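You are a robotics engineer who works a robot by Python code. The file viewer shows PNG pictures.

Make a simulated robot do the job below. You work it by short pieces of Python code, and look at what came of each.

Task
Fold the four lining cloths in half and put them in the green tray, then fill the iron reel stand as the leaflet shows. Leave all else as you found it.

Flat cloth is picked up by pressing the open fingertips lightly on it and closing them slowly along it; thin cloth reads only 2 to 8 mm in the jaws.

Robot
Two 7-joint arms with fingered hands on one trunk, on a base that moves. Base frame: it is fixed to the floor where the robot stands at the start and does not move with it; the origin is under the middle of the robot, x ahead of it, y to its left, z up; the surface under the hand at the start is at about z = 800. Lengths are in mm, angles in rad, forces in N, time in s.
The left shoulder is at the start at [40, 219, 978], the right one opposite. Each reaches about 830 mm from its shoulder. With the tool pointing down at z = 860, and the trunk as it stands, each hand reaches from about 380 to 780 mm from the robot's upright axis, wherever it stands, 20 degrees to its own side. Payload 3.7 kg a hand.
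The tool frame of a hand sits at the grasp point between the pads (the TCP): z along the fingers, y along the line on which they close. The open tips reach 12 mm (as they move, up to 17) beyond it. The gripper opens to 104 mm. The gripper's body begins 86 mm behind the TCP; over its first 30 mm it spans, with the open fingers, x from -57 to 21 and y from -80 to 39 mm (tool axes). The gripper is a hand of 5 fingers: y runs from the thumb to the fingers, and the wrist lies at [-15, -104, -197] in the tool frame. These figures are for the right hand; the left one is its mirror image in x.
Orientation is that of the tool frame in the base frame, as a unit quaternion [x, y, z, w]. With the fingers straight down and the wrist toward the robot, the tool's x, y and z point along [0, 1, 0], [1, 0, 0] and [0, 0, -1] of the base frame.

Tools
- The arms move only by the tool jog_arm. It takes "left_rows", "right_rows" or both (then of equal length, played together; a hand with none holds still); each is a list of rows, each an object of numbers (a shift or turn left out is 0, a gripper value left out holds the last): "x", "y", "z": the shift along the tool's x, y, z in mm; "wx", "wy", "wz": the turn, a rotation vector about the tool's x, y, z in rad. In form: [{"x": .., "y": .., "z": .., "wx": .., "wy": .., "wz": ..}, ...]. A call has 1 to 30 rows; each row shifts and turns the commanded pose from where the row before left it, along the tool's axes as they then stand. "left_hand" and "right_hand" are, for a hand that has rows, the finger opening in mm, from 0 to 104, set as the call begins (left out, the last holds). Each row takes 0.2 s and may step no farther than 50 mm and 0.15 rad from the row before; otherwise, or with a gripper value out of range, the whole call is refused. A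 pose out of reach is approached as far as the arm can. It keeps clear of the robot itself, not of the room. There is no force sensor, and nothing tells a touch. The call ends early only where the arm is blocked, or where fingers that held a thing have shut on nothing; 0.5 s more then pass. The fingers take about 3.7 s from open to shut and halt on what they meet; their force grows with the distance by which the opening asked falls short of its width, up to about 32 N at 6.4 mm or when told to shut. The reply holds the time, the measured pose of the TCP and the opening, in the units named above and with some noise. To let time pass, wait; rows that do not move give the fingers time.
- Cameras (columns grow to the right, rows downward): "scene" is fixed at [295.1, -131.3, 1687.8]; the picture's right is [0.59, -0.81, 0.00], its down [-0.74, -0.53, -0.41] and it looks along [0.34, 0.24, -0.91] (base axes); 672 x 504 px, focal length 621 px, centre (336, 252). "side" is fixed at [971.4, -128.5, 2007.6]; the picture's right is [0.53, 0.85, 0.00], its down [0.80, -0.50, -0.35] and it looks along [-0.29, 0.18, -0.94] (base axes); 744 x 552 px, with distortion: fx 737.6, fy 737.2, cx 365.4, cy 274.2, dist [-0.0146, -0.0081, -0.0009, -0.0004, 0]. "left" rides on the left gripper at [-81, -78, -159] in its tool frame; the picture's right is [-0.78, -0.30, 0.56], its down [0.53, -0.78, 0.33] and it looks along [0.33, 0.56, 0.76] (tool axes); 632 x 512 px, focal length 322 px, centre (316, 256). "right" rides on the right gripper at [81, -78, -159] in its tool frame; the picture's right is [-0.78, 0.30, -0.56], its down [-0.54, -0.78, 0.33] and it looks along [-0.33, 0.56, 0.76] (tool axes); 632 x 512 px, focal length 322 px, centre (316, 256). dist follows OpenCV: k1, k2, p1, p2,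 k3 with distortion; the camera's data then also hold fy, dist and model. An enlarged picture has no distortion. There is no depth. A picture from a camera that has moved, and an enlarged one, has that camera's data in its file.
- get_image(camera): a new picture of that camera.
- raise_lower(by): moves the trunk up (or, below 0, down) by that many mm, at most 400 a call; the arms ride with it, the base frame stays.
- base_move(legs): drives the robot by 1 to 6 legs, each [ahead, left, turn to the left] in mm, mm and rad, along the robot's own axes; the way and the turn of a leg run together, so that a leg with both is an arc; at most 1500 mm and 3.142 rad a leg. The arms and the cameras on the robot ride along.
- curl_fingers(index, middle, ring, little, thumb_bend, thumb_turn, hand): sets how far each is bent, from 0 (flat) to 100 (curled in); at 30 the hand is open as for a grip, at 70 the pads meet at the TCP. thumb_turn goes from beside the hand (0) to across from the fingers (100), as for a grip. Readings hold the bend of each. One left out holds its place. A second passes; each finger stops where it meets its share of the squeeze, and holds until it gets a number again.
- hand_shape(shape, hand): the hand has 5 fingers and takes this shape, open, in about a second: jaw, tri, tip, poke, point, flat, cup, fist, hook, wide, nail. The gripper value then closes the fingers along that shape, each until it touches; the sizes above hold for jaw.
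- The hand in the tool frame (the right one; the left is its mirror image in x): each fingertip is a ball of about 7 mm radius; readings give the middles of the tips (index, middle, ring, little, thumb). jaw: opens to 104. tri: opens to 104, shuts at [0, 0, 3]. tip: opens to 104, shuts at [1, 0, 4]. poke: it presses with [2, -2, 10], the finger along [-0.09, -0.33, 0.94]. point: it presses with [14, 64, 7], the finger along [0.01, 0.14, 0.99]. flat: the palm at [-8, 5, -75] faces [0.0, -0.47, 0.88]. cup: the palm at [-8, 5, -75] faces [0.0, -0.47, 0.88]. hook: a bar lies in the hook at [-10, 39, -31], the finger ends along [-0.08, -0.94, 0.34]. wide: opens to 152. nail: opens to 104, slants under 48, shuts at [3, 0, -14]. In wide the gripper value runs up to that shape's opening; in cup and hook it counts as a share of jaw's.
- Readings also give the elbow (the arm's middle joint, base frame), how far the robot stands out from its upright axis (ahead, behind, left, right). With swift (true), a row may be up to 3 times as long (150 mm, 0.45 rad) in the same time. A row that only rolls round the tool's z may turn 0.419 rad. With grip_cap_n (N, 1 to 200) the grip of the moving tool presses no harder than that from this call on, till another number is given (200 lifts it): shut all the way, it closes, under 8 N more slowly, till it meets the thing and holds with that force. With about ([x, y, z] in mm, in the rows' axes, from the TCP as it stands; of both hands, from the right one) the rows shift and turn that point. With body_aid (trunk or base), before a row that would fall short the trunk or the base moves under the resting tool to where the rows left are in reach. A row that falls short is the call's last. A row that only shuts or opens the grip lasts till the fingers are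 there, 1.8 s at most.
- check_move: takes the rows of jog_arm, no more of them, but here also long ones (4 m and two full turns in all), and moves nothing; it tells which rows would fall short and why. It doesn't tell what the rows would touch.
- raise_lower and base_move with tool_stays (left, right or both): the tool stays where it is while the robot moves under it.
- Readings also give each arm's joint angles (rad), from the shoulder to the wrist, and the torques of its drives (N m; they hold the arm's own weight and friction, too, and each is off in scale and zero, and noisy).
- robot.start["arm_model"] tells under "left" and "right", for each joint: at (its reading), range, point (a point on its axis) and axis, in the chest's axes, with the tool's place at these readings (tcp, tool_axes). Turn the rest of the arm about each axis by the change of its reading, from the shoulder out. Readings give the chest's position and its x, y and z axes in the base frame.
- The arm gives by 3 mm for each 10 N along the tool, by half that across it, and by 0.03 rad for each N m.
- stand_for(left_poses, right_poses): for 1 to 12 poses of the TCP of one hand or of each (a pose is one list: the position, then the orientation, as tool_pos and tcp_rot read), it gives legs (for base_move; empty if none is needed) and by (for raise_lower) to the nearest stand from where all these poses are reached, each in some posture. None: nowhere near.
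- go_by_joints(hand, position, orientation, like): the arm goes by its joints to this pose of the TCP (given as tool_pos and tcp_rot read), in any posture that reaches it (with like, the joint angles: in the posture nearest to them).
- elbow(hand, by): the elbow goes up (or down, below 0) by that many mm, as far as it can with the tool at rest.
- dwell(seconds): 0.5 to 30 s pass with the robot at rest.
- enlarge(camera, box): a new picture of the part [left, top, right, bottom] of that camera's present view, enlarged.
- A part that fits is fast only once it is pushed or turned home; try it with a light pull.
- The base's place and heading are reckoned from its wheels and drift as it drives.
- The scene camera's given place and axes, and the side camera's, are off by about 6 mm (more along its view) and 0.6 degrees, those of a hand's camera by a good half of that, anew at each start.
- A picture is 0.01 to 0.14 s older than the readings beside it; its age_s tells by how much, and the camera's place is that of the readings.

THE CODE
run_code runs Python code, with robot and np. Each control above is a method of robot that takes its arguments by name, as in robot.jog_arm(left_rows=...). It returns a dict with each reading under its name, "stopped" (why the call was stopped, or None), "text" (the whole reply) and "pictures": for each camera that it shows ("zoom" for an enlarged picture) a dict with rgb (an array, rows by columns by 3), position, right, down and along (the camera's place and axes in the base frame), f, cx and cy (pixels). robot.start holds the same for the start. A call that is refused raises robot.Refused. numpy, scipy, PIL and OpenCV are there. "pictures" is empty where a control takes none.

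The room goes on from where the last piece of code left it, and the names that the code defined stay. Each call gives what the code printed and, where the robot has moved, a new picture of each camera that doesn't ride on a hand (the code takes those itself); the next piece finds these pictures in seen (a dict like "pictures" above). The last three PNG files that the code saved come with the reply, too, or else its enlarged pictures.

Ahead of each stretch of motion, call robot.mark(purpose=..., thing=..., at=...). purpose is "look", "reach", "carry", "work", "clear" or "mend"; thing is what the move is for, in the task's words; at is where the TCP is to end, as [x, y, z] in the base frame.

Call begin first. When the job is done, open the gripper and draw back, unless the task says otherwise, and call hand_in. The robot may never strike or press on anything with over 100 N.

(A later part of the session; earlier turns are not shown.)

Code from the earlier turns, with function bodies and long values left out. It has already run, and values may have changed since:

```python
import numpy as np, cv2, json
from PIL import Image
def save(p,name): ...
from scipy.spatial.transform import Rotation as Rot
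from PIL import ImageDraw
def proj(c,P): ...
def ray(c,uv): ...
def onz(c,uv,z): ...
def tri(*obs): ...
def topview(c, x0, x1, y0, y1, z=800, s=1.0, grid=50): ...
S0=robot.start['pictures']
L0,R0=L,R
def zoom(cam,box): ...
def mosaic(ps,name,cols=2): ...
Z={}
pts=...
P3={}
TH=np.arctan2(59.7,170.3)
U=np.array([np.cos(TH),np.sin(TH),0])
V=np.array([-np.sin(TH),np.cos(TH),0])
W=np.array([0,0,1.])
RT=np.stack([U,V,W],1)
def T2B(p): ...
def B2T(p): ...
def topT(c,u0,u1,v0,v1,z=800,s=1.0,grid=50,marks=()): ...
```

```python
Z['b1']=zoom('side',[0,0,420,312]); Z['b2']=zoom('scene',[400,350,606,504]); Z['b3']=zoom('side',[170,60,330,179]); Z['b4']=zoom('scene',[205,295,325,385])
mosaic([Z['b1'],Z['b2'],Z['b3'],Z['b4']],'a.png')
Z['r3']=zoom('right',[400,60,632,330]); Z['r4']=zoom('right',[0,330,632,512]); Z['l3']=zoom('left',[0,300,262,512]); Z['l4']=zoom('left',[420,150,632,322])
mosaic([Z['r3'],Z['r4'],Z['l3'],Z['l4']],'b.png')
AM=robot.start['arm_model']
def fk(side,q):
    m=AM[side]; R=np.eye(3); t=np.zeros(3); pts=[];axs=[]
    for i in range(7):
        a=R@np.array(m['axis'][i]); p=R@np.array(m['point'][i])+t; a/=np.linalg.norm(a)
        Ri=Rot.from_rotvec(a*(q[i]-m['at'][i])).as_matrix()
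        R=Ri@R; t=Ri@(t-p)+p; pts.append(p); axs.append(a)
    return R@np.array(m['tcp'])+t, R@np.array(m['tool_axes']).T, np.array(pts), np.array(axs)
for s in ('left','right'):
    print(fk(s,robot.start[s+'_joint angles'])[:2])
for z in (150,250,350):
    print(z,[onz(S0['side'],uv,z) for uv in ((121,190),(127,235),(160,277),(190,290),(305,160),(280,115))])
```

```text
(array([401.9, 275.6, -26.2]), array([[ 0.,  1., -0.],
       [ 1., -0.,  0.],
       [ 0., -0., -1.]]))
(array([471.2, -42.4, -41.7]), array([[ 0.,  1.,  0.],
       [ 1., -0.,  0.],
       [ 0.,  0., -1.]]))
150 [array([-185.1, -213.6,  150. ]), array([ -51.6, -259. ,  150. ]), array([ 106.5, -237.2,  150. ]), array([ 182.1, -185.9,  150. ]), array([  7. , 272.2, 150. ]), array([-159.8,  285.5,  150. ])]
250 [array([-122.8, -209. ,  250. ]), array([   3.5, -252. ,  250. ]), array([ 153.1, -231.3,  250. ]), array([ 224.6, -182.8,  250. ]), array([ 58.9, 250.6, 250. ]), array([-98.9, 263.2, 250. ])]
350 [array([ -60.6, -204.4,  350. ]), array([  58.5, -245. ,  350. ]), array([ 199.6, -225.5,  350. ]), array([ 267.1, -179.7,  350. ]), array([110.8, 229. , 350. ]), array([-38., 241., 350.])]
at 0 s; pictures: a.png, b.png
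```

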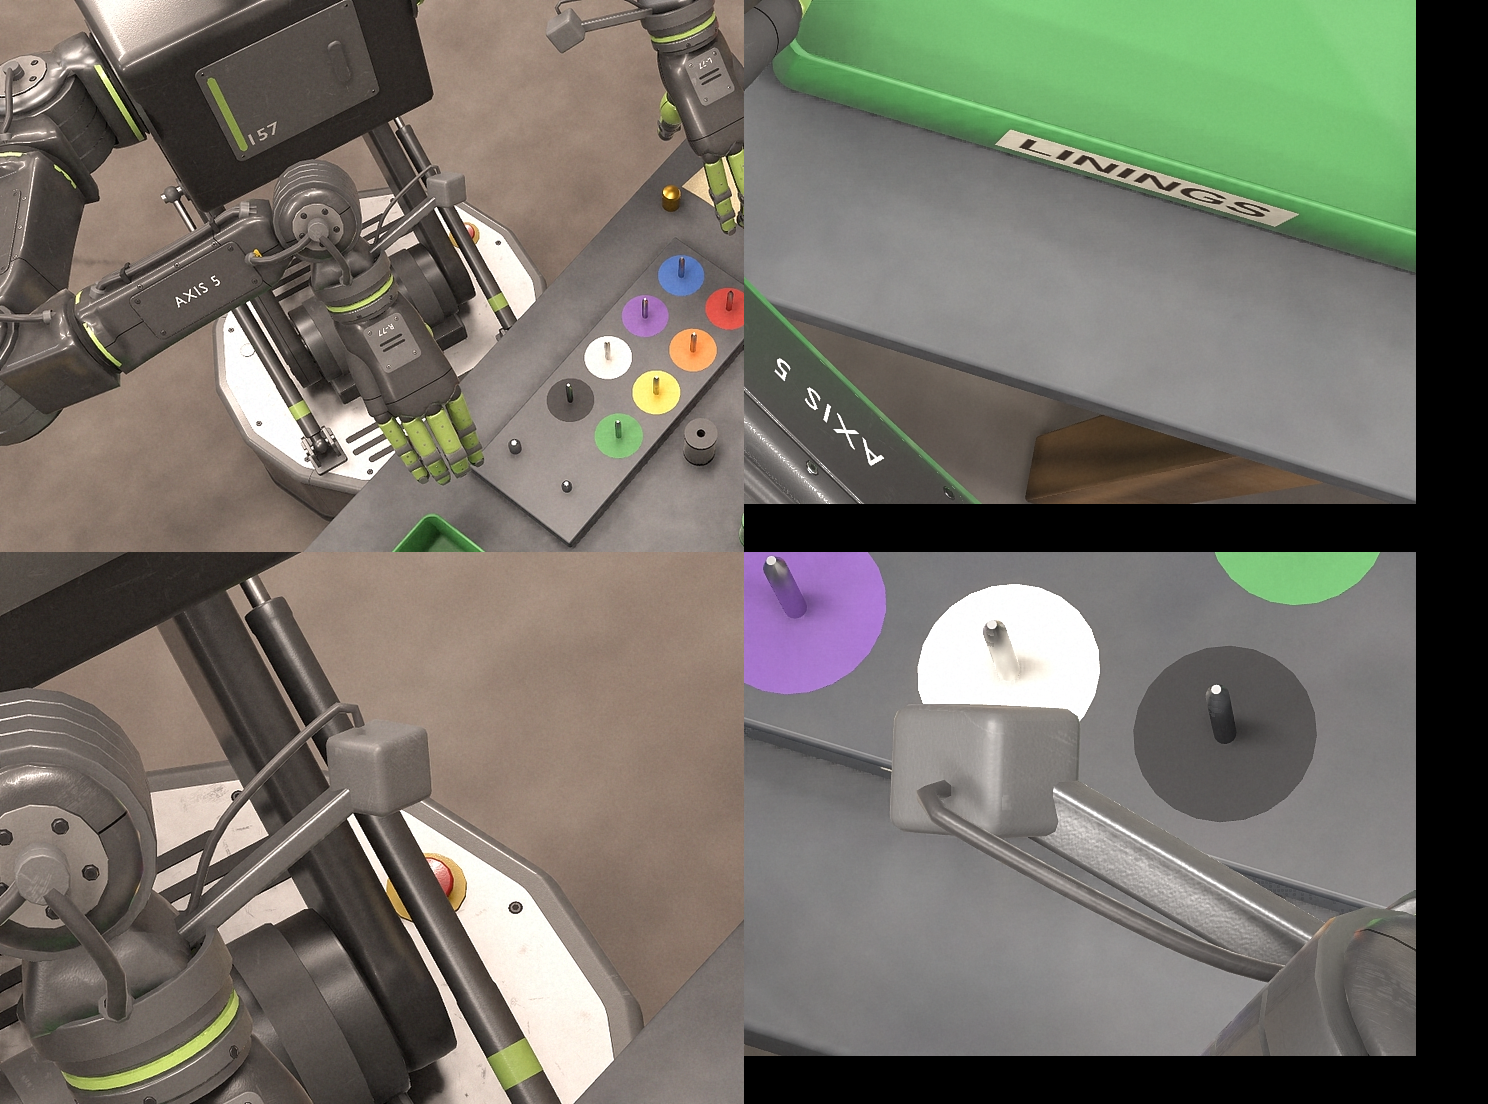

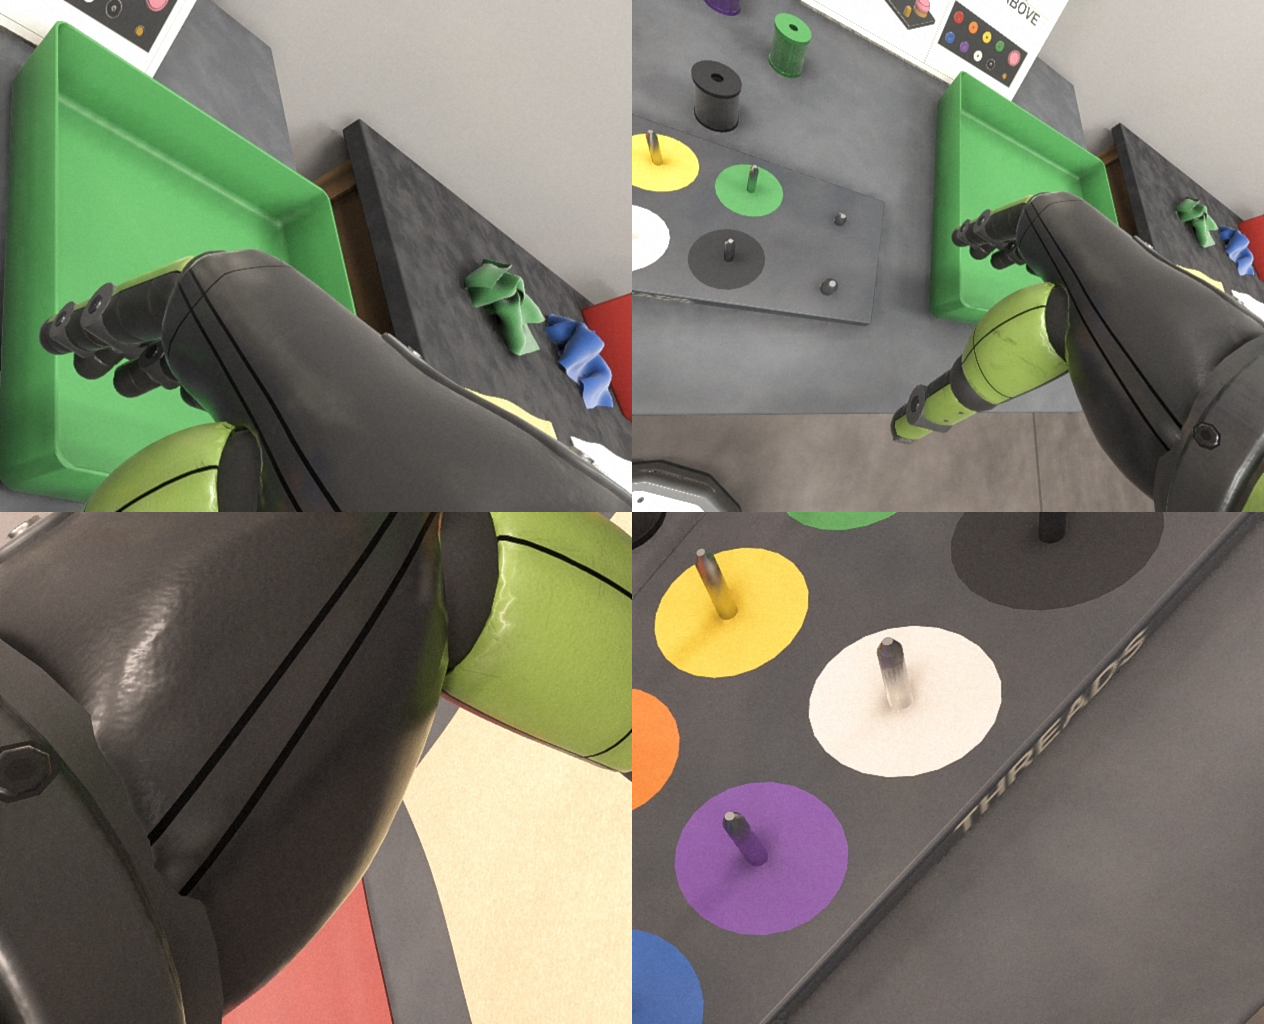

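```python
for z in (700,750,800,850): print('chest',z,onz(Z['b1'],(205,213),z),onz(Z['b1'],(432,95),z))
print('leg',B2T(onz(Z['b2'],(1027-744,500),0)),B2T(onz(Z['b2'],(1035-744,437),0)))
for z in (750,800,900): print('other table',z,B2T(onz(Z['r3'],(360,120),z)),B2T(onz(Z['r3'],(425,350),z)),B2T(onz(Z['r3'],(590,310),z)))
g=robot.get_image(camera='left'); print(g.keys()); print(g['text'])
R_DOWN=np.array([[0,1,0],[1,0,0],[0,0,-1.]])
def ori(side,yaw=0,pitch=0,roll=0,head=None):
    # degrees. yaw: left turn against the table axes; pitch: fingers point ahead; roll: top of the hand leans outward
    h=TH if head is None else head
    sg=1 if side=='right' else -1
    return (Rot.from_euler('z',h+np.radians(yaw))*Rot.from_euler('y',-np.radians(pitch))*Rot.from_euler('x',sg*np.radians(roll))).as_matrix()@R_DOWN
def rows_from(p0,R0,poses):
    out=[]
    for p,Rm in poses:
        d=R0.T@(p-p0); w=Rot.from_matrix(R0.T@Rm).as_rotvec()
        out.append(dict(x=float(d[0]),y=float(d[1]),z=float(d[2]),wx=float(w[0]),wy=float(w[1]),wz=float(w[2]))); p0,R0=p,Rm
    return out
def pose_of(r,s): return np.array(r[s+'_tool_pos'],float),Rot.from_quat(r[s+'_tcp_rot']).as_matrix()
last=robot.start
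print(ori('right',roll=10,head=0)@np.array([81,-78,-159]),ori('right',pitch=20,head=0)@np.array([0,0,100]))
for sep,roll in ((180,0),(180,6),(180,10),(180,14),(200,6)):
    kw={}
    for s,sg in (('left',1),('right',-1)):
        kw[s+'_rows']=rows_from(*pose_of(last,s),[(np.array([500,sg*sep/2,900.]),ori(s,roll=roll,head=0)),(np.array([500,sg*sep/2,812.]),ori(s,roll=roll,head=0))])
    print(sep,roll,robot.check_move(**kw)['text'])
```

```text
chest 700 [   5.  -130.5  700. ] [  0.7 173.  700. ]
chest 750 [  42.  -130.4  750. ] [ 37.8 161.4 750. ]
chest 800 [  78.9 -130.3  800. ] [ 74.9 149.9 800. ]
chest 850 [ 115.9 -130.3  850. ] [112.1 138.4 850. ]
leg [ 414.4 -564.9    0. ] [ 461.4 -562.3    0. ]
other table 750 [1214.6 -967.7  750. ] [ 780.  -974.3  750. ] [ 1174.6 -1954.6   750. ]
other table 800 [1093.7 -840.1  800. ] [ 722.5 -845.7  800. ] [ 1059.5 -1683.    800. ]
other table 900 [ 852. -585.  900.] [ 607.6 -588.7  900. ] [  829.4 -1139.8   900. ]
dict_keys(['stopped', 'text', 'taken', 'pictures'])
taken
[-78.   52.2 170.6] [ 34.2   0.  -94. ]
180 0 every row is in reach
left fingertips at the last pose, as now bent (base frame): [[557.0, 83.0, 811.0], [558.0, 100.0, 810.0], [559.0, 117.0, 814.0], [556.0, 132.0, 833.0], [440.0, 89.0, 812.0]]
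right fingertips at the last pose, as now bent (base frame): [[557.0, -85.0, 810.0], [558.0, -102.0, 809.0], [558.0, -119.0, 813.0], [556.0, -134.0, 832.0], [440.0, -91.0, 811.0]]
180 6 every row is in reach
left fingertips at the last pose, as now bent (base frame): [[557.0, 83.0, 811.0], [558.0, 99.0, 808.0], [559.0, 117.0, 811.0], [556.0, 134.0, 828.0], [440.0, 89.0, 812.0]]
right fingertips at the last pose, as now bent (base frame): [[557.0, -85.0, 811.0], [558.0, -101.0, 808.0], [558.0, -119.0, 810.0], [556.0, -136.0, 828.0], [440.0, -91.0, 811.0]]
180 10 every row is in reach
left fingertips at the last pose, as now bent (base frame): [[557.0, 82.0, 812.0], [558.0, 99.0, 808.0], [559.0, 116.0, 809.0], [556.0, 135.0, 825.0], [440.0, 89.0, 811.0]]
right fingertips at the last pose, as now bent (base frame): [[557.0, -84.0, 811.0], [558.0, -101.0, 807.0], [558.0, -118.0, 808.0], [556.0, -136.0, 825.0], [440.0, -91.0, 811.0]]
180 14 every row is in reach
left fingertips at the last pose, as now bent (base frame): [[557.0, 82.0, 812.0], [558.0, 99.0, 807.0], [559.0, 116.0, 807.0], [556.0, 135.0, 822.0], [440.0, 89.0, 812.0]]
right fingertips at the last pose, as now bent (base frame): [[557.0, -84.0, 812.0], [558.0, -101.0, 807.0], [558.0, -118.0, 807.0], [556.0, -137.0, 821.0], [440.0, -90.0, 811.0]]
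200 6 every row is in reach
left fingertips at the last pose, as now bent (base frame): [[557.0, 93.0, 811.0], [558.0, 109.0, 808.0], [559.0, 127.0, 811.0], [556.0, 144.0, 828.0], [440.0, 99.0, 811.0]]
right fingertips at the last pose, as now bent (base frame): [[557.0, -95.0, 811.0], [558.0, -111.0, 808.0], [558.0, -129.0, 810.0], [556.0, -146.0, 828.0], [440.0, -101.0, 811.0]]
at 0 s; pictures: scene, side
```

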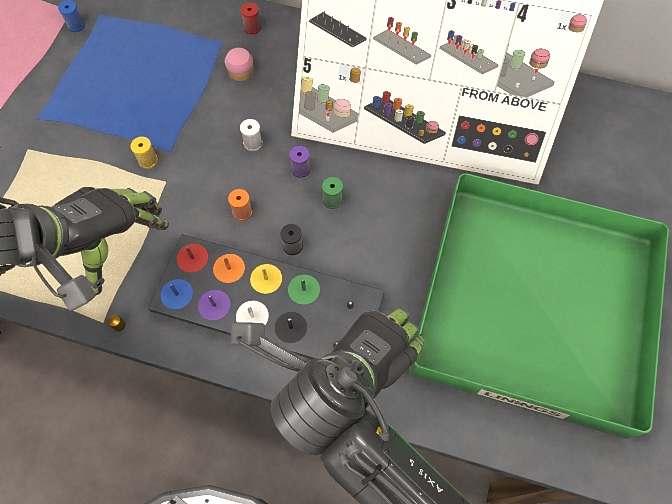

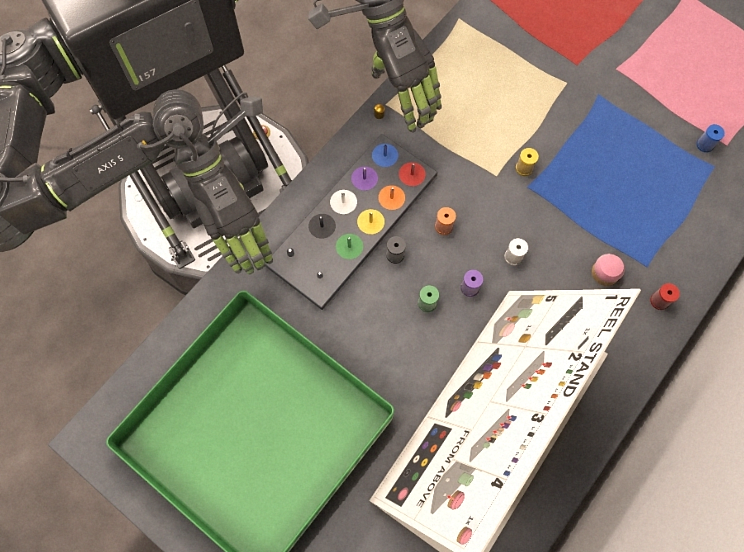

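```python
def chk2(seq,sep=180,roll=10,short=True):
    kw={}
    for s,sg in (('left',1),('right',-1)):
        kw[s+'_rows']=rows_from(*pose_of(last,s),[(np.array([x,y+sg*sep/2,z],float),ori(s,roll=roll,pitch=pt,head=0)) for x,y,z,pt in seq])
    t=robot.check_move(**kw)['text']
    return '\n'.join(l for l in t.split('\n') if 'fingertips at' not in l)
print('sep',60,chk2([(500,0,900,0)],sep=60,roll=0))
print('sep',140,chk2([(500,0,900,0)],sep=140,roll=0))
for x in (380,420,460,600,650,680,700,720,750):
    print(x,chk2([(x,0,900,0),(x,0,812,0),(x,0,900,0),(x,0,1000,0)]))
print('tray',chk2([(680,0,1000,0),(680,0,920,0),(600,0,825,25)]))
print('tray',chk2([(560,0,1000,0),(560,0,920,0),(470,0,825,25)]))
```

```text
sep 60 every row is in reach
sep 140 every row is in reach
380 every row is in reach
420 every row is in reach
460 every row is in reach
600 every row is in reach
650 every row is in reach
680 every row is in reach
700 every row is in reach
720 left hand would fall short: row 4 (row 4: the arm is stretched; short by 20.0 mm and 0.0 rad; the last pose is in reach with the trunk moved by 50.0 mm; with body_aid the robot looks for a place from which the rows are in reach)
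right hand would fall short: row 4 (row 4: the arm is stretched; short by 19.0 mm and 0.0 rad; the last pose is in reach with the trunk moved by 50.0 mm; with body_aid the robot looks for a place from which the rows are in reach)
750 left hand would fall short: row 1, 3, 4 (row 1: the arm is stretched; short by 11.0 mm and 0.0 rad; the last pose is in reach with the trunk moved by 200.0 mm; with body_aid the robot looks for a place from which the rows are in reach)
right hand would fall short: row 1, 3, 4 (row 1: the arm is stretched; short by 11.0 mm and 0.0 rad; the last pose is in reach with the trunk moved by 150.0 mm; with body_aid the robot looks for a place from which the rows are in reach)
tray every row is in reach
tray every row is in reach
at 0 s; pictures: scene, side
```

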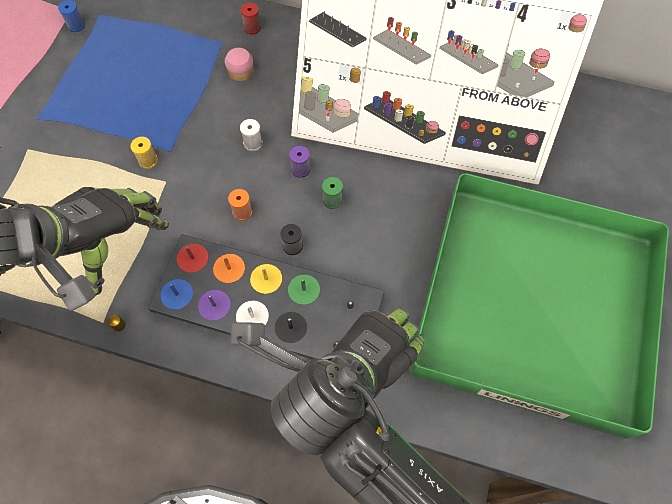

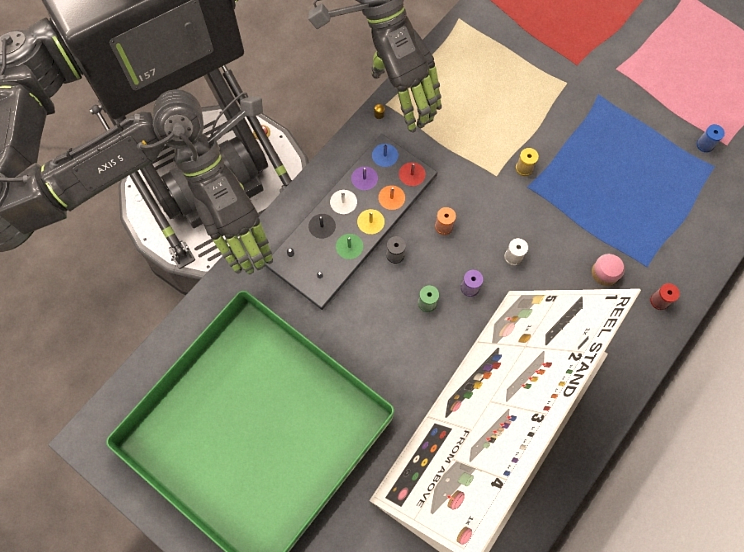

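```python
from scipy.ndimage import map_coordinates, gaussian_filter1d
from scipy.optimize import least_squares
Pc,e=tri((Z['b3'],(380,215)),(Z['b4'],(241,218))); p,Rm=pose_of(last,'right'); print('cam cube centre in tool',Rm.T@(Pc-p),e)
SZ={'scene':(672,504),'side':(744,552),'left':(632,512),'right':(632,512)}
def zoom_at(cam,c,P,half_mm,maxz=6):
    uv=proj(c,P); d=(np.asarray(P)-c['position'])@c['along']
    if d<=0: return None
    Wd,Hh=SZ[cam]
    if not(4<uv[0]<Wd-4 and 4<uv[1]<Hh-4): return None
    hh=max(half_mm*c['f']/d*1.15,Hh/maxz/2); hh=min(hh,Hh/2); hw=hh*Wd/Hh
    u=np.clip(uv[0],hw,Wd-hw); v=np.clip(uv[1],hh,Hh-hh)
    return zoom(cam,[u-hw,v-hh,u+hw,v+hh])
def circ(z,P,R,tol=5,fixR=False,N=120,ax=None,dbg=None,thr=0.3):
    img=cv2.GaussianBlur(np.asarray(z['rgb']).astype(np.float32),(0,0),1.0)
    P=np.array(P,float); 
    if ax is None: e1,e2=np.array([1,0,0.]),np.array([0,1,0.])
    else:
        e1=np.cross(ax,[0,1,0.]); e1/=np.linalg.norm(e1); e2=np.cross(ax,e1)
    an=np.arange(N)*2*np.pi/N; D=np.outer(np.cos(an),e1)+np.outer(np.sin(an),e2)
    cs=np.stack([np.cos(an),np.sin(an)],1)
    def grad(P,rr):
        Q=P+D[:,None,:]*rr[None,:,None]; uv=proj(z,Q)
        ok=(uv[...,0]>1)&(uv[...,0]<img.shape[1]-2)&(uv[...,1]>1)&(uv[...,1]<img.shape[0]-2)
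        S=np.stack([map_coordinates(img[...,k],[uv[...,1]-0.5,uv[...,0]-0.5],order=1,mode='nearest') for k in range(3)],-1)
        S=np.log(S+25)
        G=np.linalg.norm(gaussian_filter1d(S,1.5,axis=1,order=1),axis=-1)*ok
        return G
    # coarse: hough over the offset
    if tol>1.5:
        st=0.25; best=(-1,None)
        g=np.arange(-(R+tol+2),R+tol+2,st); X,Y=np.meshgrid(g,g); uv=proj(z,P+X[...,None]*e1+Y[...,None]*e2).astype(np.float32)-0.5
        im=np.log(cv2.remap(img,uv[...,0],uv[...,1],cv2.INTER_LINEAR,borderMode=cv2.BORDER_REPLICATE)+25); im=cv2.GaussianBlur(im,(0,0),1.3)
        gx=cv2.Sobel(im,cv2.CV_32F,1,0)/8; gy=cv2.Sobel(im,cv2.CV_32F,0,1)/8
        n=int(tol/st); c0=np.argmin(abs(g)); acc=np.zeros((2*n+1,2*n+1))
        for a in cs:
            i=int(round(c0+R*a[1]/st)); j=int(round(c0+R*a[0]/st))
            sx=gx[i-n:i+n+1,j-n:j+n+1]; sy=gy[i-n:i+n+1,j-n:j+n+1]
            rad=np.linalg.norm(sx*a[0]+sy*a[1],axis=-1); tan=np.linalg.norm(-sx*a[1]+sy*a[0],axis=-1)
            acc+=np.clip(rad-2*tan,0,0.025)
        i,j=np.unravel_index(np.argmax(acc),acc.shape); P=P+e1*(g[c0]+(j-n)*st)+e2*(g[c0]+(i-n)*st)
    for t in (min(1.2,R*0.6),min(0.7,R*0.5)):
        rr=np.arange(R-t,R+t,0.04); G=grad(P,rr); k=G.argmax(1); r=rr[k]; w=(G.max(1)>0.002)&(k>0)&(k<len(rr)-1)
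        if w.sum()<8: return P,R,0,9
        pt=cs[w]*r[w,None]
        f=lambda x:np.linalg.norm(pt-x[:2],axis=1)-(R if fixR else x[2])
        s=least_squares(f,[0,0,R],loss='cauchy',f_scale=0.12)
        P=P+e1*s.x[0]+e2*s.x[1]; R=R if fixR else s.x[2]
    inl=abs(s.fun)<thr
    if dbg is not None:
        I=np.asarray(z['rgb']).astype(np.uint8).copy()
        for q in proj(z,P+D*R)[::3]: cv2.circle(I,(int(q[0]),int(q[1])),1,(255,0,255),-1)
        q=proj(z,P); cv2.drawMarker(I,(int(q[0]),int(q[1])),(0,255,255),markerSize=8); dbg.append(cv2.resize(I,(316,256),interpolation=cv2.INTER_AREA))
    return P,R,inl.sum()/N,float(np.sqrt(np.mean(s.fun[inl]**2))) if inl.any() else 9
COL=['red','orange','yellow','green','blue','purple','white','black']
LM={}
for k in COL:
    LM['d_'+k]=[np.array([*P3['p_'+k][:2],812.]),24.0]; LM['r_'+k]=[np.array([*P3['r_'+k][:2],845.]),15.0]
cams0={'scene':S0['scene'],'side':S0['side'],'left':L0,'right':R0}
OBS0={}; dbg=[]
for cn,c in cams0.items():
    for k,(P,Rr) in LM.items():
        z=zoom_at(cn,c,P,Rr+10)
        if z is None: continue
        Q,r,fr,rms=circ(z,P,Rr,tol=8,dbg=dbg)
        print(cn,k,Q-P,round(r,2),round(fr,2),round(rms,2))
        if fr>0.45: OBS0[(cn,k)]=(z,Q,r)
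mosaic(dbg[:30],'a.png',6); mosaic(dbg[30:],'b.png',6)
```

```text
cam cube centre in tool [  85.5  -85.6 -170.5] [1.6, 1.6]
scene d_red [ 0.3 -1.1  0. ] 24.15 1.0 0.09
scene r_red [-0.4 -3.7  0. ] 16.12 0.96 0.09
scene d_orange [ 0.2 -1.3  0. ] 24.1 1.0 0.08
scene r_orange [ 0.  -2.2  0. ] 16.11 0.99 0.07
scene d_yellow [ 0.1 -1.5  0. ] 24.08 1.0 0.08
scene r_yellow [0.4 2.8 0. ] 16.17 0.96 0.08
scene d_green [-0.  -1.6  0. ] 24.02 1.0 0.07
scene r_green [-0.7 -2.8  0. ] 16.07 1.0 0.06
scene d_blue [ 0.3 -1.1  0. ] 24.1 1.0 0.07
scene r_blue [3.  1.3 0. ] 16.14 0.96 0.11
scene d_purple [ 0.  -0.9  0. ] 24.05 1.0 0.08
scene r_purple [-0.5 -2.8  0. ] 16.09 1.0 0.07
scene d_white [-0.  -1.1  0. ] 24.11 0.72 0.09
scene r_white [-0.1 -2.8  0. ] 16.14 0.98 0.09
scene d_black [ 0.  -1.5  0. ] 23.94 1.0 0.07
scene r_black [-0.5 -2.8  0. ] 16.3 0.66 0.14
side d_red [-1.2  2.4  0. ] 24.23 1.0 0.09
side r_red [-0.6  1.2  0. ] 15.82 0.55 0.11
side d_orange [-0.9  2.2  0. ] 24.18 1.0 0.08
side r_orange [-0.4  2.   0. ] 16.05 1.0 0.09
side d_yellow [-0.7  2.   0. ] 24.16 1.0 0.07
side r_yellow [-1.5  7.6  0. ] 16.15 0.97 0.09
side d_green [-0.4  1.8  0. ] 24.11 1.0 0.08
side r_green [0.  1.6 0. ] 16.09 1.0 0.08
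side d_blue [-1.3  2.   0. ] 24.2 1.0 0.09
side r_blue [0.1 7.9 0. ] 16.04 0.93 0.09
side d_purple [-1.3  2.2  0. ] 24.12 1.0 0.09
side r_purple [-0.2  2.   0. ] 16.06 1.0 0.08
side d_white [-0.8  2.   0. ] 24.19 1.0 0.09
side r_white [-0.6  2.6  0. ] 16.23 1.0 0.09
side d_black [-0.4  1.6  0. ] 24.0 1.0 0.08
side r_black [0.5 2.2 0. ] 16.12 0.99 0.08
left d_red [-3.4 -3.7  0. ] 24.21 0.98 0.06
left r_red [-6.3 -6.9  0. ] 15.79 0.83 0.14
left d_orange [-3.5 -4.1  0. ] 24.15 0.98 0.06
left r_orange [-4.  -4.6  0. ] 16.09 0.98 0.06
left d_yellow [-3.5 -4.5  0. ] 24.15 0.98 0.07
left r_yellow [-4.5 -0.7  0. ] 14.48 0.38 0.13
left d_green [-3.7 -4.8  0. ] 24.07 0.98 0.07
left r_green [-5.2 -5.1  0. ] 15.99 1.0 0.07
left d_blue [-3.7 -3.8  0. ] 24.18 1.0 0.06
left r_blue [6.4 1.7 0. ] 15.16 0.17 0.13
left d_purple [-3.9 -3.9  0. ] 24.13 1.0 0.06
left r_purple [-5.1 -5.2  0. ] 15.94 0.98 0.09
left d_white [-3.8 -4.3  0. ] 24.17 1.0 0.06
left r_white [-4.4 -5.2  0. ] 16.16 0.98 0.09
left d_black [-3.8 -4.8  0. ] 24.05 0.98 0.06
left r_black [-3.7 -4.2  0. ] 15.98 0.98 0.05
right d_yellow [-0.2  3.1  0. ] 24.51 0.67 0.07
right d_green [0.4 2.1 0. ] 24.39 0.98 0.06
right r_green [1.9 3.1 0. ] 16.32 1.0 0.05
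right d_black [-0.4  1.5  0. ] 24.31 1.0 0.06
right r_black [-2.2  1.   0. ] 15.71 0.67 0.14
at 0 s; pictures: a.png, b.png
```

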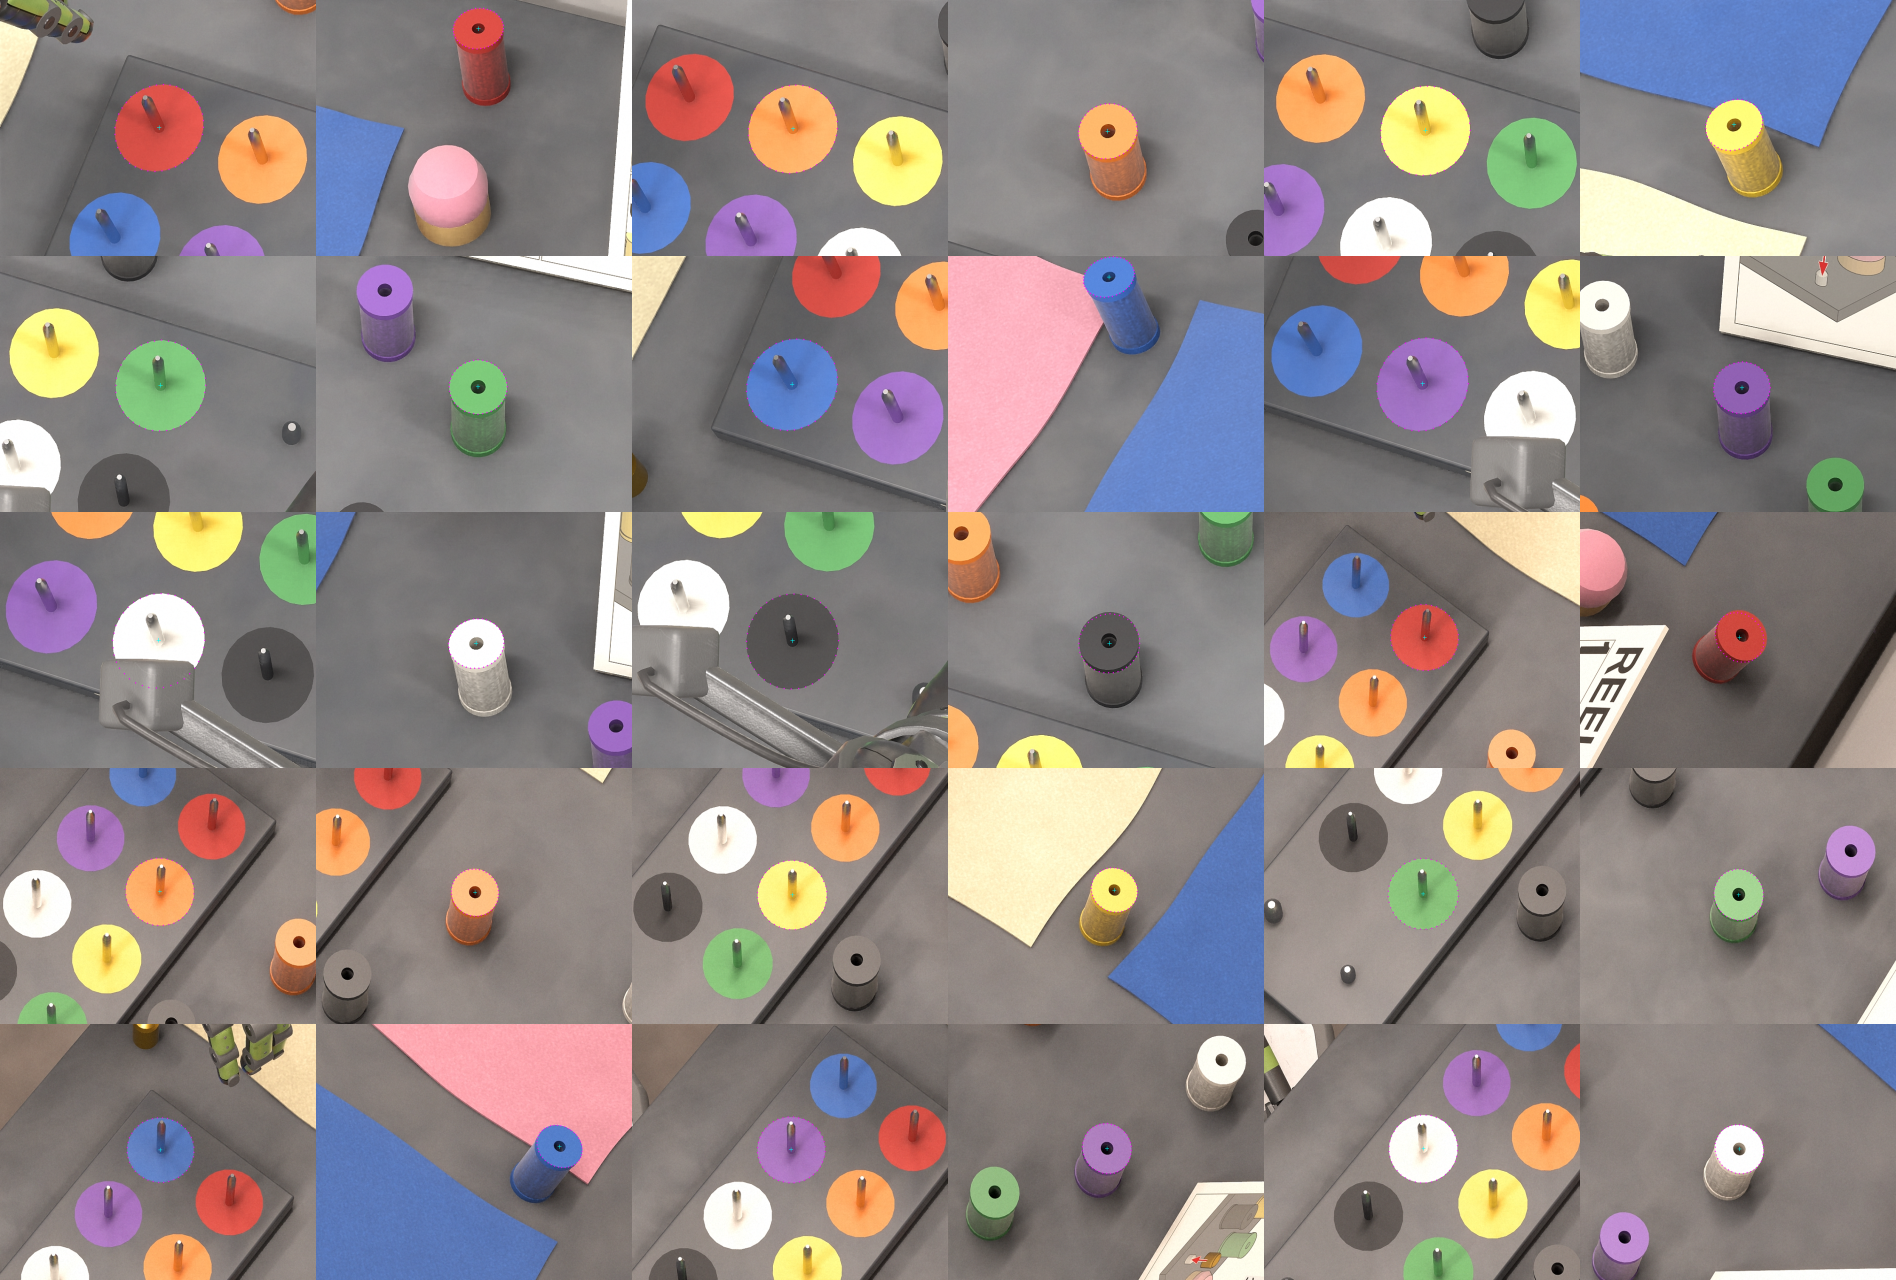

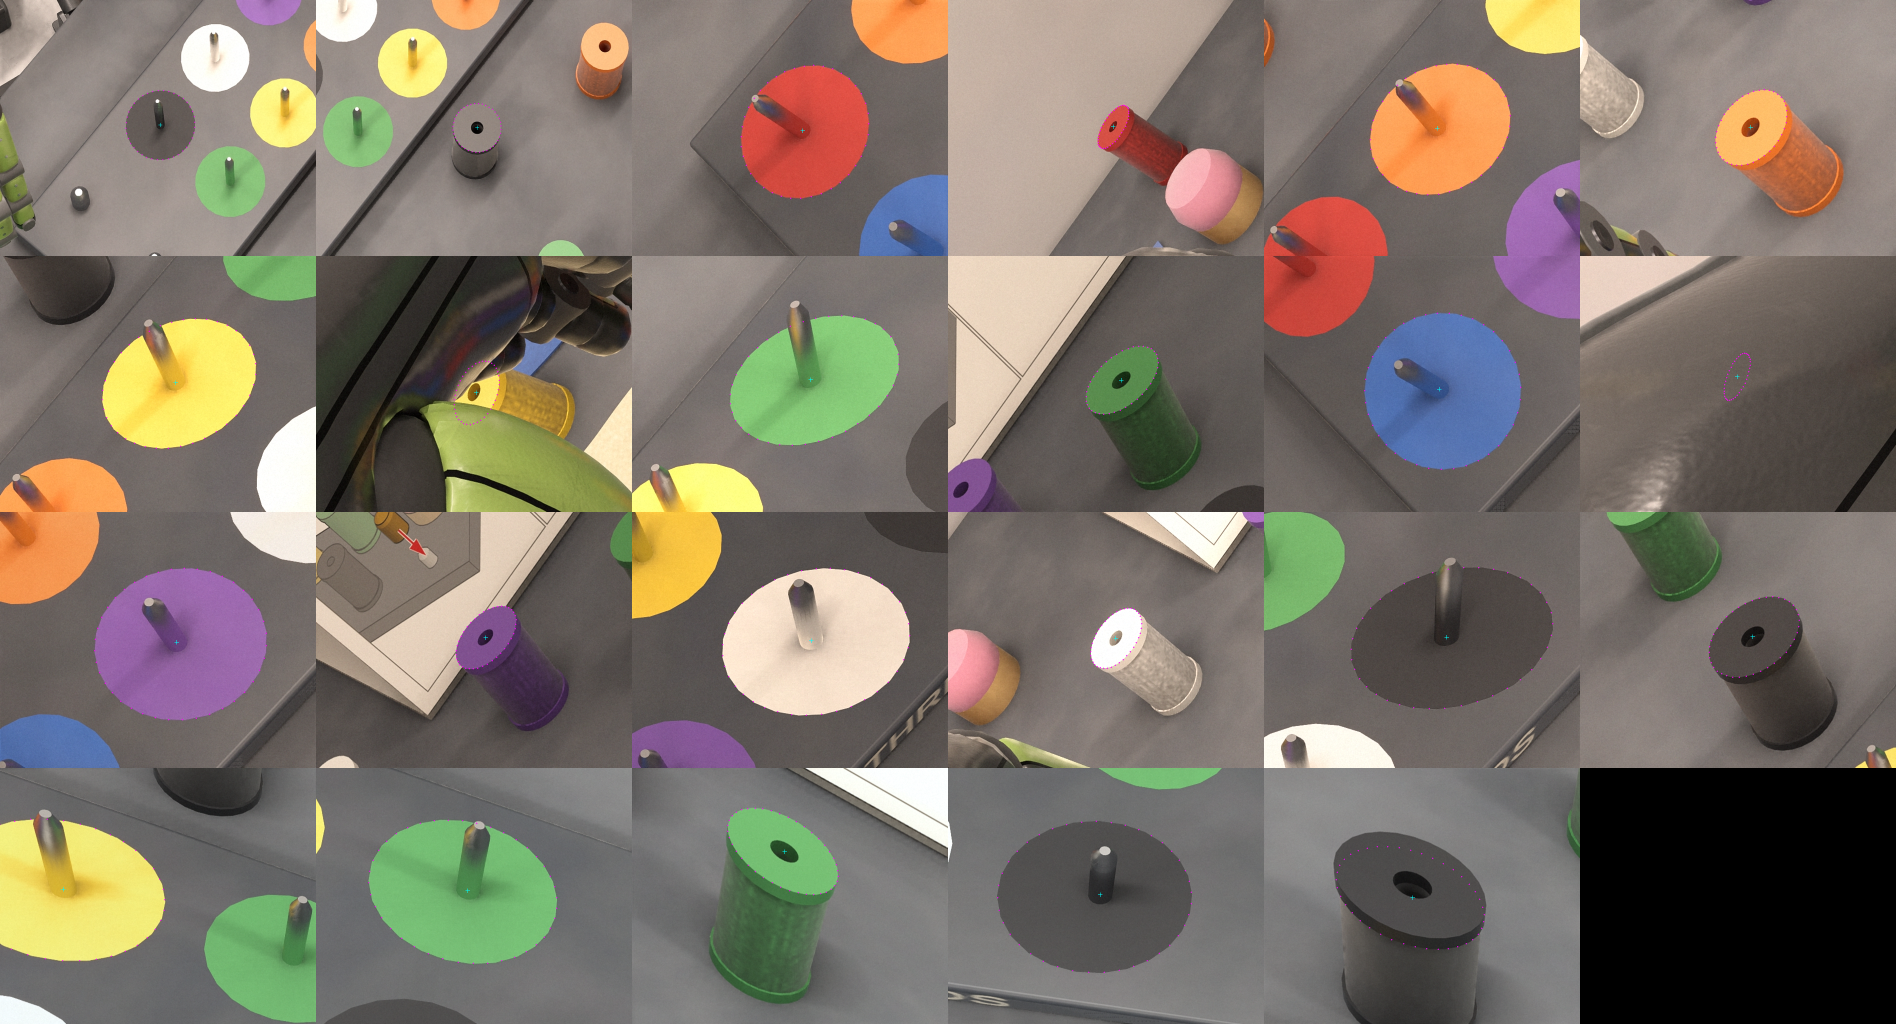

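```python
def Rc(c): return np.stack([c['right'],c['down'],c['along']],1)
def orthoR(M):
    u,_,v=np.linalg.svd(M); return u@v
def nrm(z,Q):
    d=Rc(z).T@(Q-z['position']); return d[:2]/d[2]
def with_pose(c,p,Rm):
    o=dict(c); o['position']=np.array(p,float); o['right'],o['down'],o['along']=Rm[:,0],Rm[:,1],Rm[:,2]; return o
LM['r_yellow'][0][:2]+=[0,5]; LM['r_blue'][0][:2]+=[1.5,4.5]
OB={}
for cn,c in cams0.items():
    for k,(P,Rr) in LM.items():
        if (cn,k) not in OBS0: continue
        z,Q,r=OBS0[(cn,k)]
        if k[0]=='r':
            Q2,r2,fr,rms=circ(z,Q,4.0,tol=3)
            print(cn,k,Q2-Q,round(r2,2),round(fr,2))
            if fr>0.7: Q=Q2
        OB[(cn,k)]=nrm(z,Q)
cn_=list(cams0); RK=['r_'+k for k in COL]
def unpack(x):
    cp={cn:(cams0[cn]['position']+x[6*i:6*i+3],Rot.from_rotvec(x[6*i+3:6*i+6]/1000).as_matrix()@orthoR(Rc(cams0[cn]))) for i,cn in enumerate(cn_)}
    y=x[24:]; L={}
    a=y[2]/1000; u=np.array([np.cos(a),np.sin(a)]); v=np.array([-u[1],u[0]])
    for i,k in enumerate(COL): L['d_'+k]=np.array([*(y[:2]-v*y[3]*(i%4)-u*y[4]*(i//4)),y[5]])
    for i,k in enumerate(RK): L[k]=np.array([y[7+2*i],y[8+2*i],y[6]])
    return cp,L
def res(x):
    cp,L=unpack(x); r=[]
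    for (cn,k),o in OB.items():
        d=cp[cn][1].T@(L[k]-cp[cn][0]); r+=list((d[:2]/d[2]-o)*d[2]/0.1)
    for i,cn in enumerate(cn_):
        sp,sa=(5,7) if i<2 else (3.5,5)
        r+=list(x[6*i:6*i+3]/sp)+list(x[6*i+3:6*i+6]/sa)
    return np.array(r)
x0=np.r_[np.zeros(24),LM['d_red'][0][:2],TH*1000,60,62,812,845,np.concatenate([LM[k][0][:2] for k in RK])]
s=least_squares(res,x0,loss='soft_l1'); np.set_printoptions(precision=2,suppress=True)
print(s.x[:24].reshape(4,6),s.x[24:31]); print('rms',np.sqrt(np.mean(s.fun[:-24]**2))*0.1, abs(s.fun[:-24]).max()*0.1)
CP,LW=unpack(s.x)
for k in LW: print(k,LW[k],B2T(LW[k]))
def fixc(z,cn): return with_pose(z,*CP[cn])
# reel bottoms -> table height
for cn,k in (('left','r_orange'),('left','r_green'),('left','r_black'),('right','r_green'),('right','r_black'),('left','r_white')):
    z=fixc(zoom_at(cn,cams0[cn],LW[k]-[0,0,25],40),cn); img=np.log(cv2.GaussianBlur(z['rgb'].astype(np.float32),(0,0),1)+25)
    a0=np.arctan2(*(z['position']-LW[k])[[1,0]]); an=a0+np.linspace(-1,1,60); zs=np.arange(792,812,0.1)
    Q=np.stack(np.broadcast_arrays(LW[k][0]+16*np.cos(an)[:,None],LW[k][1]+16*np.sin(an)[:,None],zs[None]),-1); uv=proj(z,Q)
    Sg=np.stack([map_coordinates(img[...,j],[uv[...,1]-.5,uv[...,0]-.5],order=1) for j in range(3)],-1).mean(0)
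    G=np.linalg.norm(np.gradient(Sg,axis=0),axis=1); pk=[(round(zs[i],1),round(float(G[i]),3)) for i in range(1,len(zs)-1) if G[i]>G[i-1] and G[i]>G[i+1] and G[i]>0.25*G.max()]
    print(cn,k,pk)
for k,o in pts.items():
    if k[0]!='r':
        Q,e=tri((fixc(o[0][0],'scene'),np.array(o[0][1])+.5),(fixc(o[1][0],'side'),np.array(o[1][1])+.5)); print(k,Q,B2T(Q),e)
```

```text
scene r_red [-0.  0.  0.] 3.95 1.0
scene r_orange [ 0. -0.  0.] 3.96 1.0
scene r_yellow [-0. -0.  0.] 3.94 1.0
scene r_green [ 0. -0.  0.] 3.96 1.0
scene r_blue [0. 0. 0.] 3.97 1.0
scene r_purple [-0.  0.  0.] 3.97 1.0
scene r_white [-0. -0.  0.] 3.98 1.0
scene r_black [1. 1. 0.] 4.01 1.0
side r_red [-0.   2.4  0. ] 4.0 1.0
side r_orange [-0.2  0.2  0. ] 3.91 1.0
side r_yellow [0.1 0.1 0. ] 3.92 1.0
side r_green [-0.1  0.2  0. ] 3.93 1.0
side r_blue [-0.1  0.2  0. ] 3.97 1.0
side r_purple [-0.1  0.2  0. ] 3.93 1.0
side r_white [-0.  0.  0.] 3.99 1.0
side r_black [-0.1  0.1  0. ] 3.91 1.0
left r_red [0.5 0.2 0. ] 3.77 0.88
left r_orange [-0.   0.1  0. ] 3.97 1.0
left r_green [0.1 0.  0. ] 3.96 1.0
left r_purple [0.2 0.  0. ] 3.94 1.0
left r_white [-0. -0.  0.] 3.94 1.0
left r_black [0.1 0.  0. ] 4.02 1.0
right r_green [0. 0. 0.] 4.1 1.0
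right r_black [3.5 2.4 0. ] 4.14 1.0
[[-2.87  0.9   2.83 -2.66 -2.68  3.64]
 [-1.03 -1.09 -1.9  -1.8   1.57 -0.54]
 [ 1.52  1.85  0.8  -1.58 -4.23  3.78]
 [ 0.32 -1.73 -1.18 -3.83 -0.07 -2.75]] [478.21 275.25 339.27  60.19  62.2  815.1  847.04]
rms 0.017810016643731878 0.06525434501599277
d_red [478.21 275.25 815.1 ] [542.35 101.55 815.1 ]
d_orange [498.25 218.5  815.1 ] [542.47  41.36 815.1 ]
d_yellow [518.28 161.74 815.1 ] [542.6  -18.83 815.1 ]
d_green [538.31 104.98 815.1 ] [542.73 -79.02 815.1 ]
d_blue [419.56 254.56 815.1 ] [480.15 101.42 815.1 ]
d_purple [439.59 197.8  815.1 ] [480.28  41.23 815.1 ]
d_white [459.62 141.04 815.1 ] [480.4  -18.96 815.1 ]
d_black [479.66  84.28 815.1 ] [480.53 -79.15 815.1 ]
r_red [903.77 506.24 847.04] [1020.36  178.75  847.04]
r_orange [590.25 270.38 847.04] [646.47  59.89 847.04]
r_yellow [572.1  461.4  847.04] [692.53 246.16 847.04]
r_green [693.87 165.57 847.04] [709.58 -73.3  847.04]
r_blue [712.06 777.21 847.04] [929.08 497.89 847.04]
r_purple [710.02 243.44 847.04] [750.57  -5.16 847.04]
r_white [703.72 341.21 847.04] [776.97  89.19 847.04]
r_black [590.12 167.3  847.04] [612.24 -37.34 847.04]
left r_orange [(np.float64(801.0), 0.057), (np.float64(804.8), 0.061), (np.float64(806.0), 0.046)]
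left r_green [(np.float64(801.0), 0.071), (np.float64(804.8), 0.063), (np.float64(805.8), 0.056)]
left r_black [(np.float64(801.0), 0.132), (np.float64(804.8), 0.047)]
right r_green [(np.float64(801.0), 0.078), (np.float64(804.9), 0.075), (np.float64(805.8), 0.061)]
right r_black [(np.float64(801.1), 0.129), (np.float64(804.9), 0.054)]
left r_white [(np.float64(800.7), 0.06), (np.float64(804.7), 0.046), (np.float64(805.7), 0.067)]
p_red [478.33 275.33 850.78] [542.48 101.58 850.78] [0.1, 0.1]
p_orange [498.36 218.58 850.74] [542.6   41.4  850.74] [0.1, 0.1]
p_yellow [518.38 161.78 850.61] [542.71 -18.81 850.61] [0.2, 0.2]
p_green [538.43 105.06 850.41] [542.87 -78.98 850.41] [0.0, 0.0]
p_blue [419.61 254.9  850.35] [480.31 101.73 850.35] [0.2, 0.2]
p_purple [439.87 197.74 851.13] [480.52  41.09 851.13] [0.2, 0.2]
p_white [459.81 140.98 850.58] [480.56 -19.07 850.58] [0.1, 0.1]
p_black [479.74  84.4  850.92] [480.65 -79.06 850.92] [0.1, 0.1]
p_cush [558.39  33.35 826.69] [ 537.98 -153.25  826.69] [0.1, 0.1]
cush [813.23 459.55 836.88] [919.47 164.65 836.88] [0.0, 0.0]
c_blue [844.59 527.83 801.19] [971.66 218.71 801.19] [0.2, 0.2]
at 0 s; pictures: 103_zoom.png, 104_zoom.png, 105_zoom.png
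```

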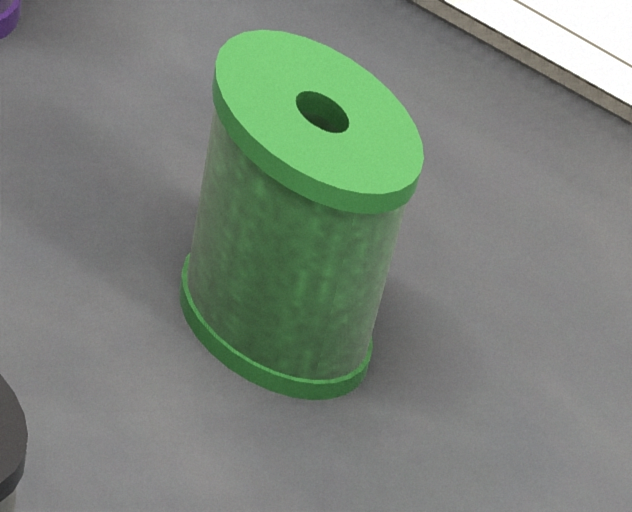

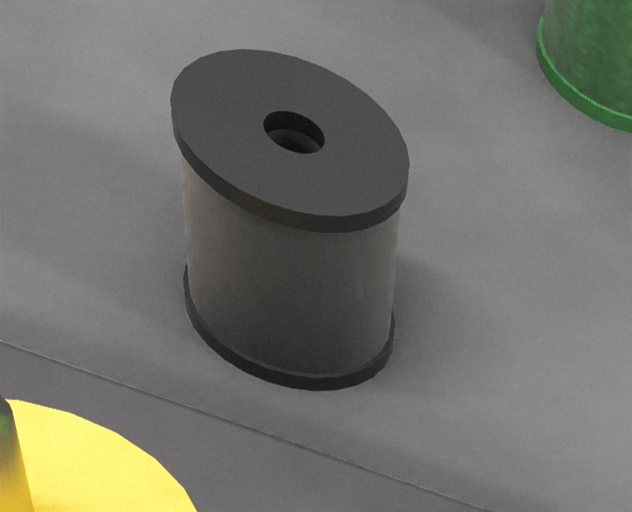

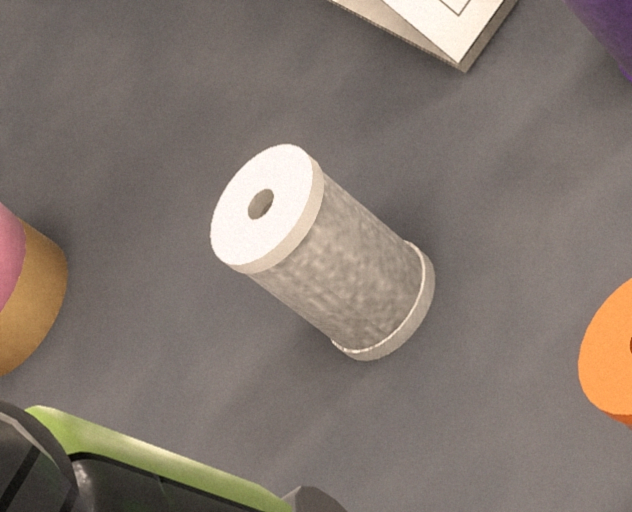

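```python
def res2(x): return np.r_[res(x),(x[27]-60)/0.01,(x[30]-846)/0.01]
s=least_squares(res2,s.x,loss='soft_l1'); print(s.x[:24].reshape(4,6),s.x[24:31])
CP,LW=unpack(s.x); TH=s.x[26]/1000
U=np.array([np.cos(TH),np.sin(TH),0]); V=np.array([-np.sin(TH),np.cos(TH),0]); RT=np.stack([U,V,W],1)
for k in LW: print(k,B2T(LW[k]))
SC=fixc(S0['scene'],'scene'); SD=fixc(S0['side'],'side')
def rect(c,u0,u1,v0,v1,z=801,s=1.0): return np.asarray(topT(c,u0,u1,v0,v1,z=z,s=s,grid=0))
def outline(c,ctr,half=165,z=801,thr=0.16,s=2):
    u0,u1,v0,v1=ctr[0]-half,ctr[0]+half,ctr[1]-half,ctr[1]+half
    im=rect(c,u0,u1,v0,v1,z,s); f=cv2.GaussianBlur(im.astype(np.float32),(0,0),1.5)
    n=int(half*s); ref=np.median(f[n-20:n+20,n-20:n+20].reshape(-1,3),0)
    d=np.linalg.norm(f-ref,axis=-1); bg=np.linalg.norm(ref-np.array([105,100,100]))
    m=(d<bg*0.5).astype(np.uint8); m=cv2.morphologyEx(m,cv2.MORPH_OPEN,np.ones((3,3)))
    _,lab=cv2.connectedComponents(m); m=(lab==lab[n,n]).astype(np.uint8)
    ct=max(cv2.findContours(m,cv2.RETR_EXTERNAL,cv2.CHAIN_APPROX_NONE)[0],key=len)[:,0]
    return np.stack([u1-ct[:,1]/s,v1-ct[:,0]/s],1),im
def corners(o):
    return np.array([o[np.argmax(o@np.array(d))] for d in ((-1,1),(-1,-1),(1,-1),(1,1))])  # near-left, near-right, far-right, far-left
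ims=[]
for nm,ctr,c in (('cream',(535,324),SD),('blue',(848,345),SD),('blue',(848,345),SC),('pink',(846,660),SD)):
    zc=fixc(zoom_at('side' if c is SD else 'scene',c,T2B([*ctr,800]),170),'side' if c is SD else 'scene')
    o,im=outline(zc,ctr); k=corners(o); print(nm,k.tolist(),k.mean(0)); ims.append(im)
mosaic(ims,'a.png')
for i in range(4): print(robot.get_image(camera='left')['pictures']['left']['position'],robot.get_image(camera='right')['pictures']['right']['position'])
```

```text
[[-2.39  1.39 -0.79 -2.72 -2.68  3.61]
 [-2.54 -0.58 -6.53 -1.87  1.65 -0.53]
 [ 1.91  1.27 -1.05 -1.6  -4.23  3.76]
 [ 0.49 -1.76 -2.93 -4.02 -0.   -2.81]] [478.13 274.43 339.25  60.    62.   814.17 846.  ]
d_red [542.2   99.67 814.17]
d_orange [542.2   39.67 814.17]
d_yellow [542.2  -20.33 814.17]
d_green [542.2  -80.33 814.17]
d_blue [480.2   99.67 814.17]
d_purple [480.2   39.67 814.17]
d_white [480.2  -20.33 814.17]
d_black [480.2  -80.33 814.17]
r_red [1018.89  175.63  846.  ]
r_orange [645.92  57.93 846.  ]
r_yellow [692.22 243.51 846.  ]
r_green [708.56 -74.99 846.  ]
r_blue [928.55 493.95 846.  ]
r_purple [749.57  -7.14 846.  ]
r_white [776.08  86.86 846.  ]
r_black [611.6  -38.93 846.  ]
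cream [[400.5, 441.0], [494.0, 192.0], [661.5, 198.0], [653.0, 446.5]] [552.25 319.38]
blue [[713.5, 463.0], [718.0, 214.5], [968.5, 216.0], [964.5, 464.0]] [841.12 339.38]
blue [[714.5, 464.0], [719.0, 215.0], [970.5, 217.0], [966.0, 464.5]] [842.5  340.12]
pink [[727.0, 760.5], [709.0, 533.5], [960.0, 518.0], [862.0, 769.0]] [814.5  645.25]
[ 325.1  196.4 1108.3] [ 395.5   39.5 1092.6]
[ 325.1  196.4 1108.3] [ 395.5   39.5 1092.6]
[ 325.1  196.4 1108.3] [ 395.5   39.5 1092.6]
[ 325.1  196.4 1108.3] [ 395.5   39.5 1092.6]
at 0 s; pictures: a.png
```

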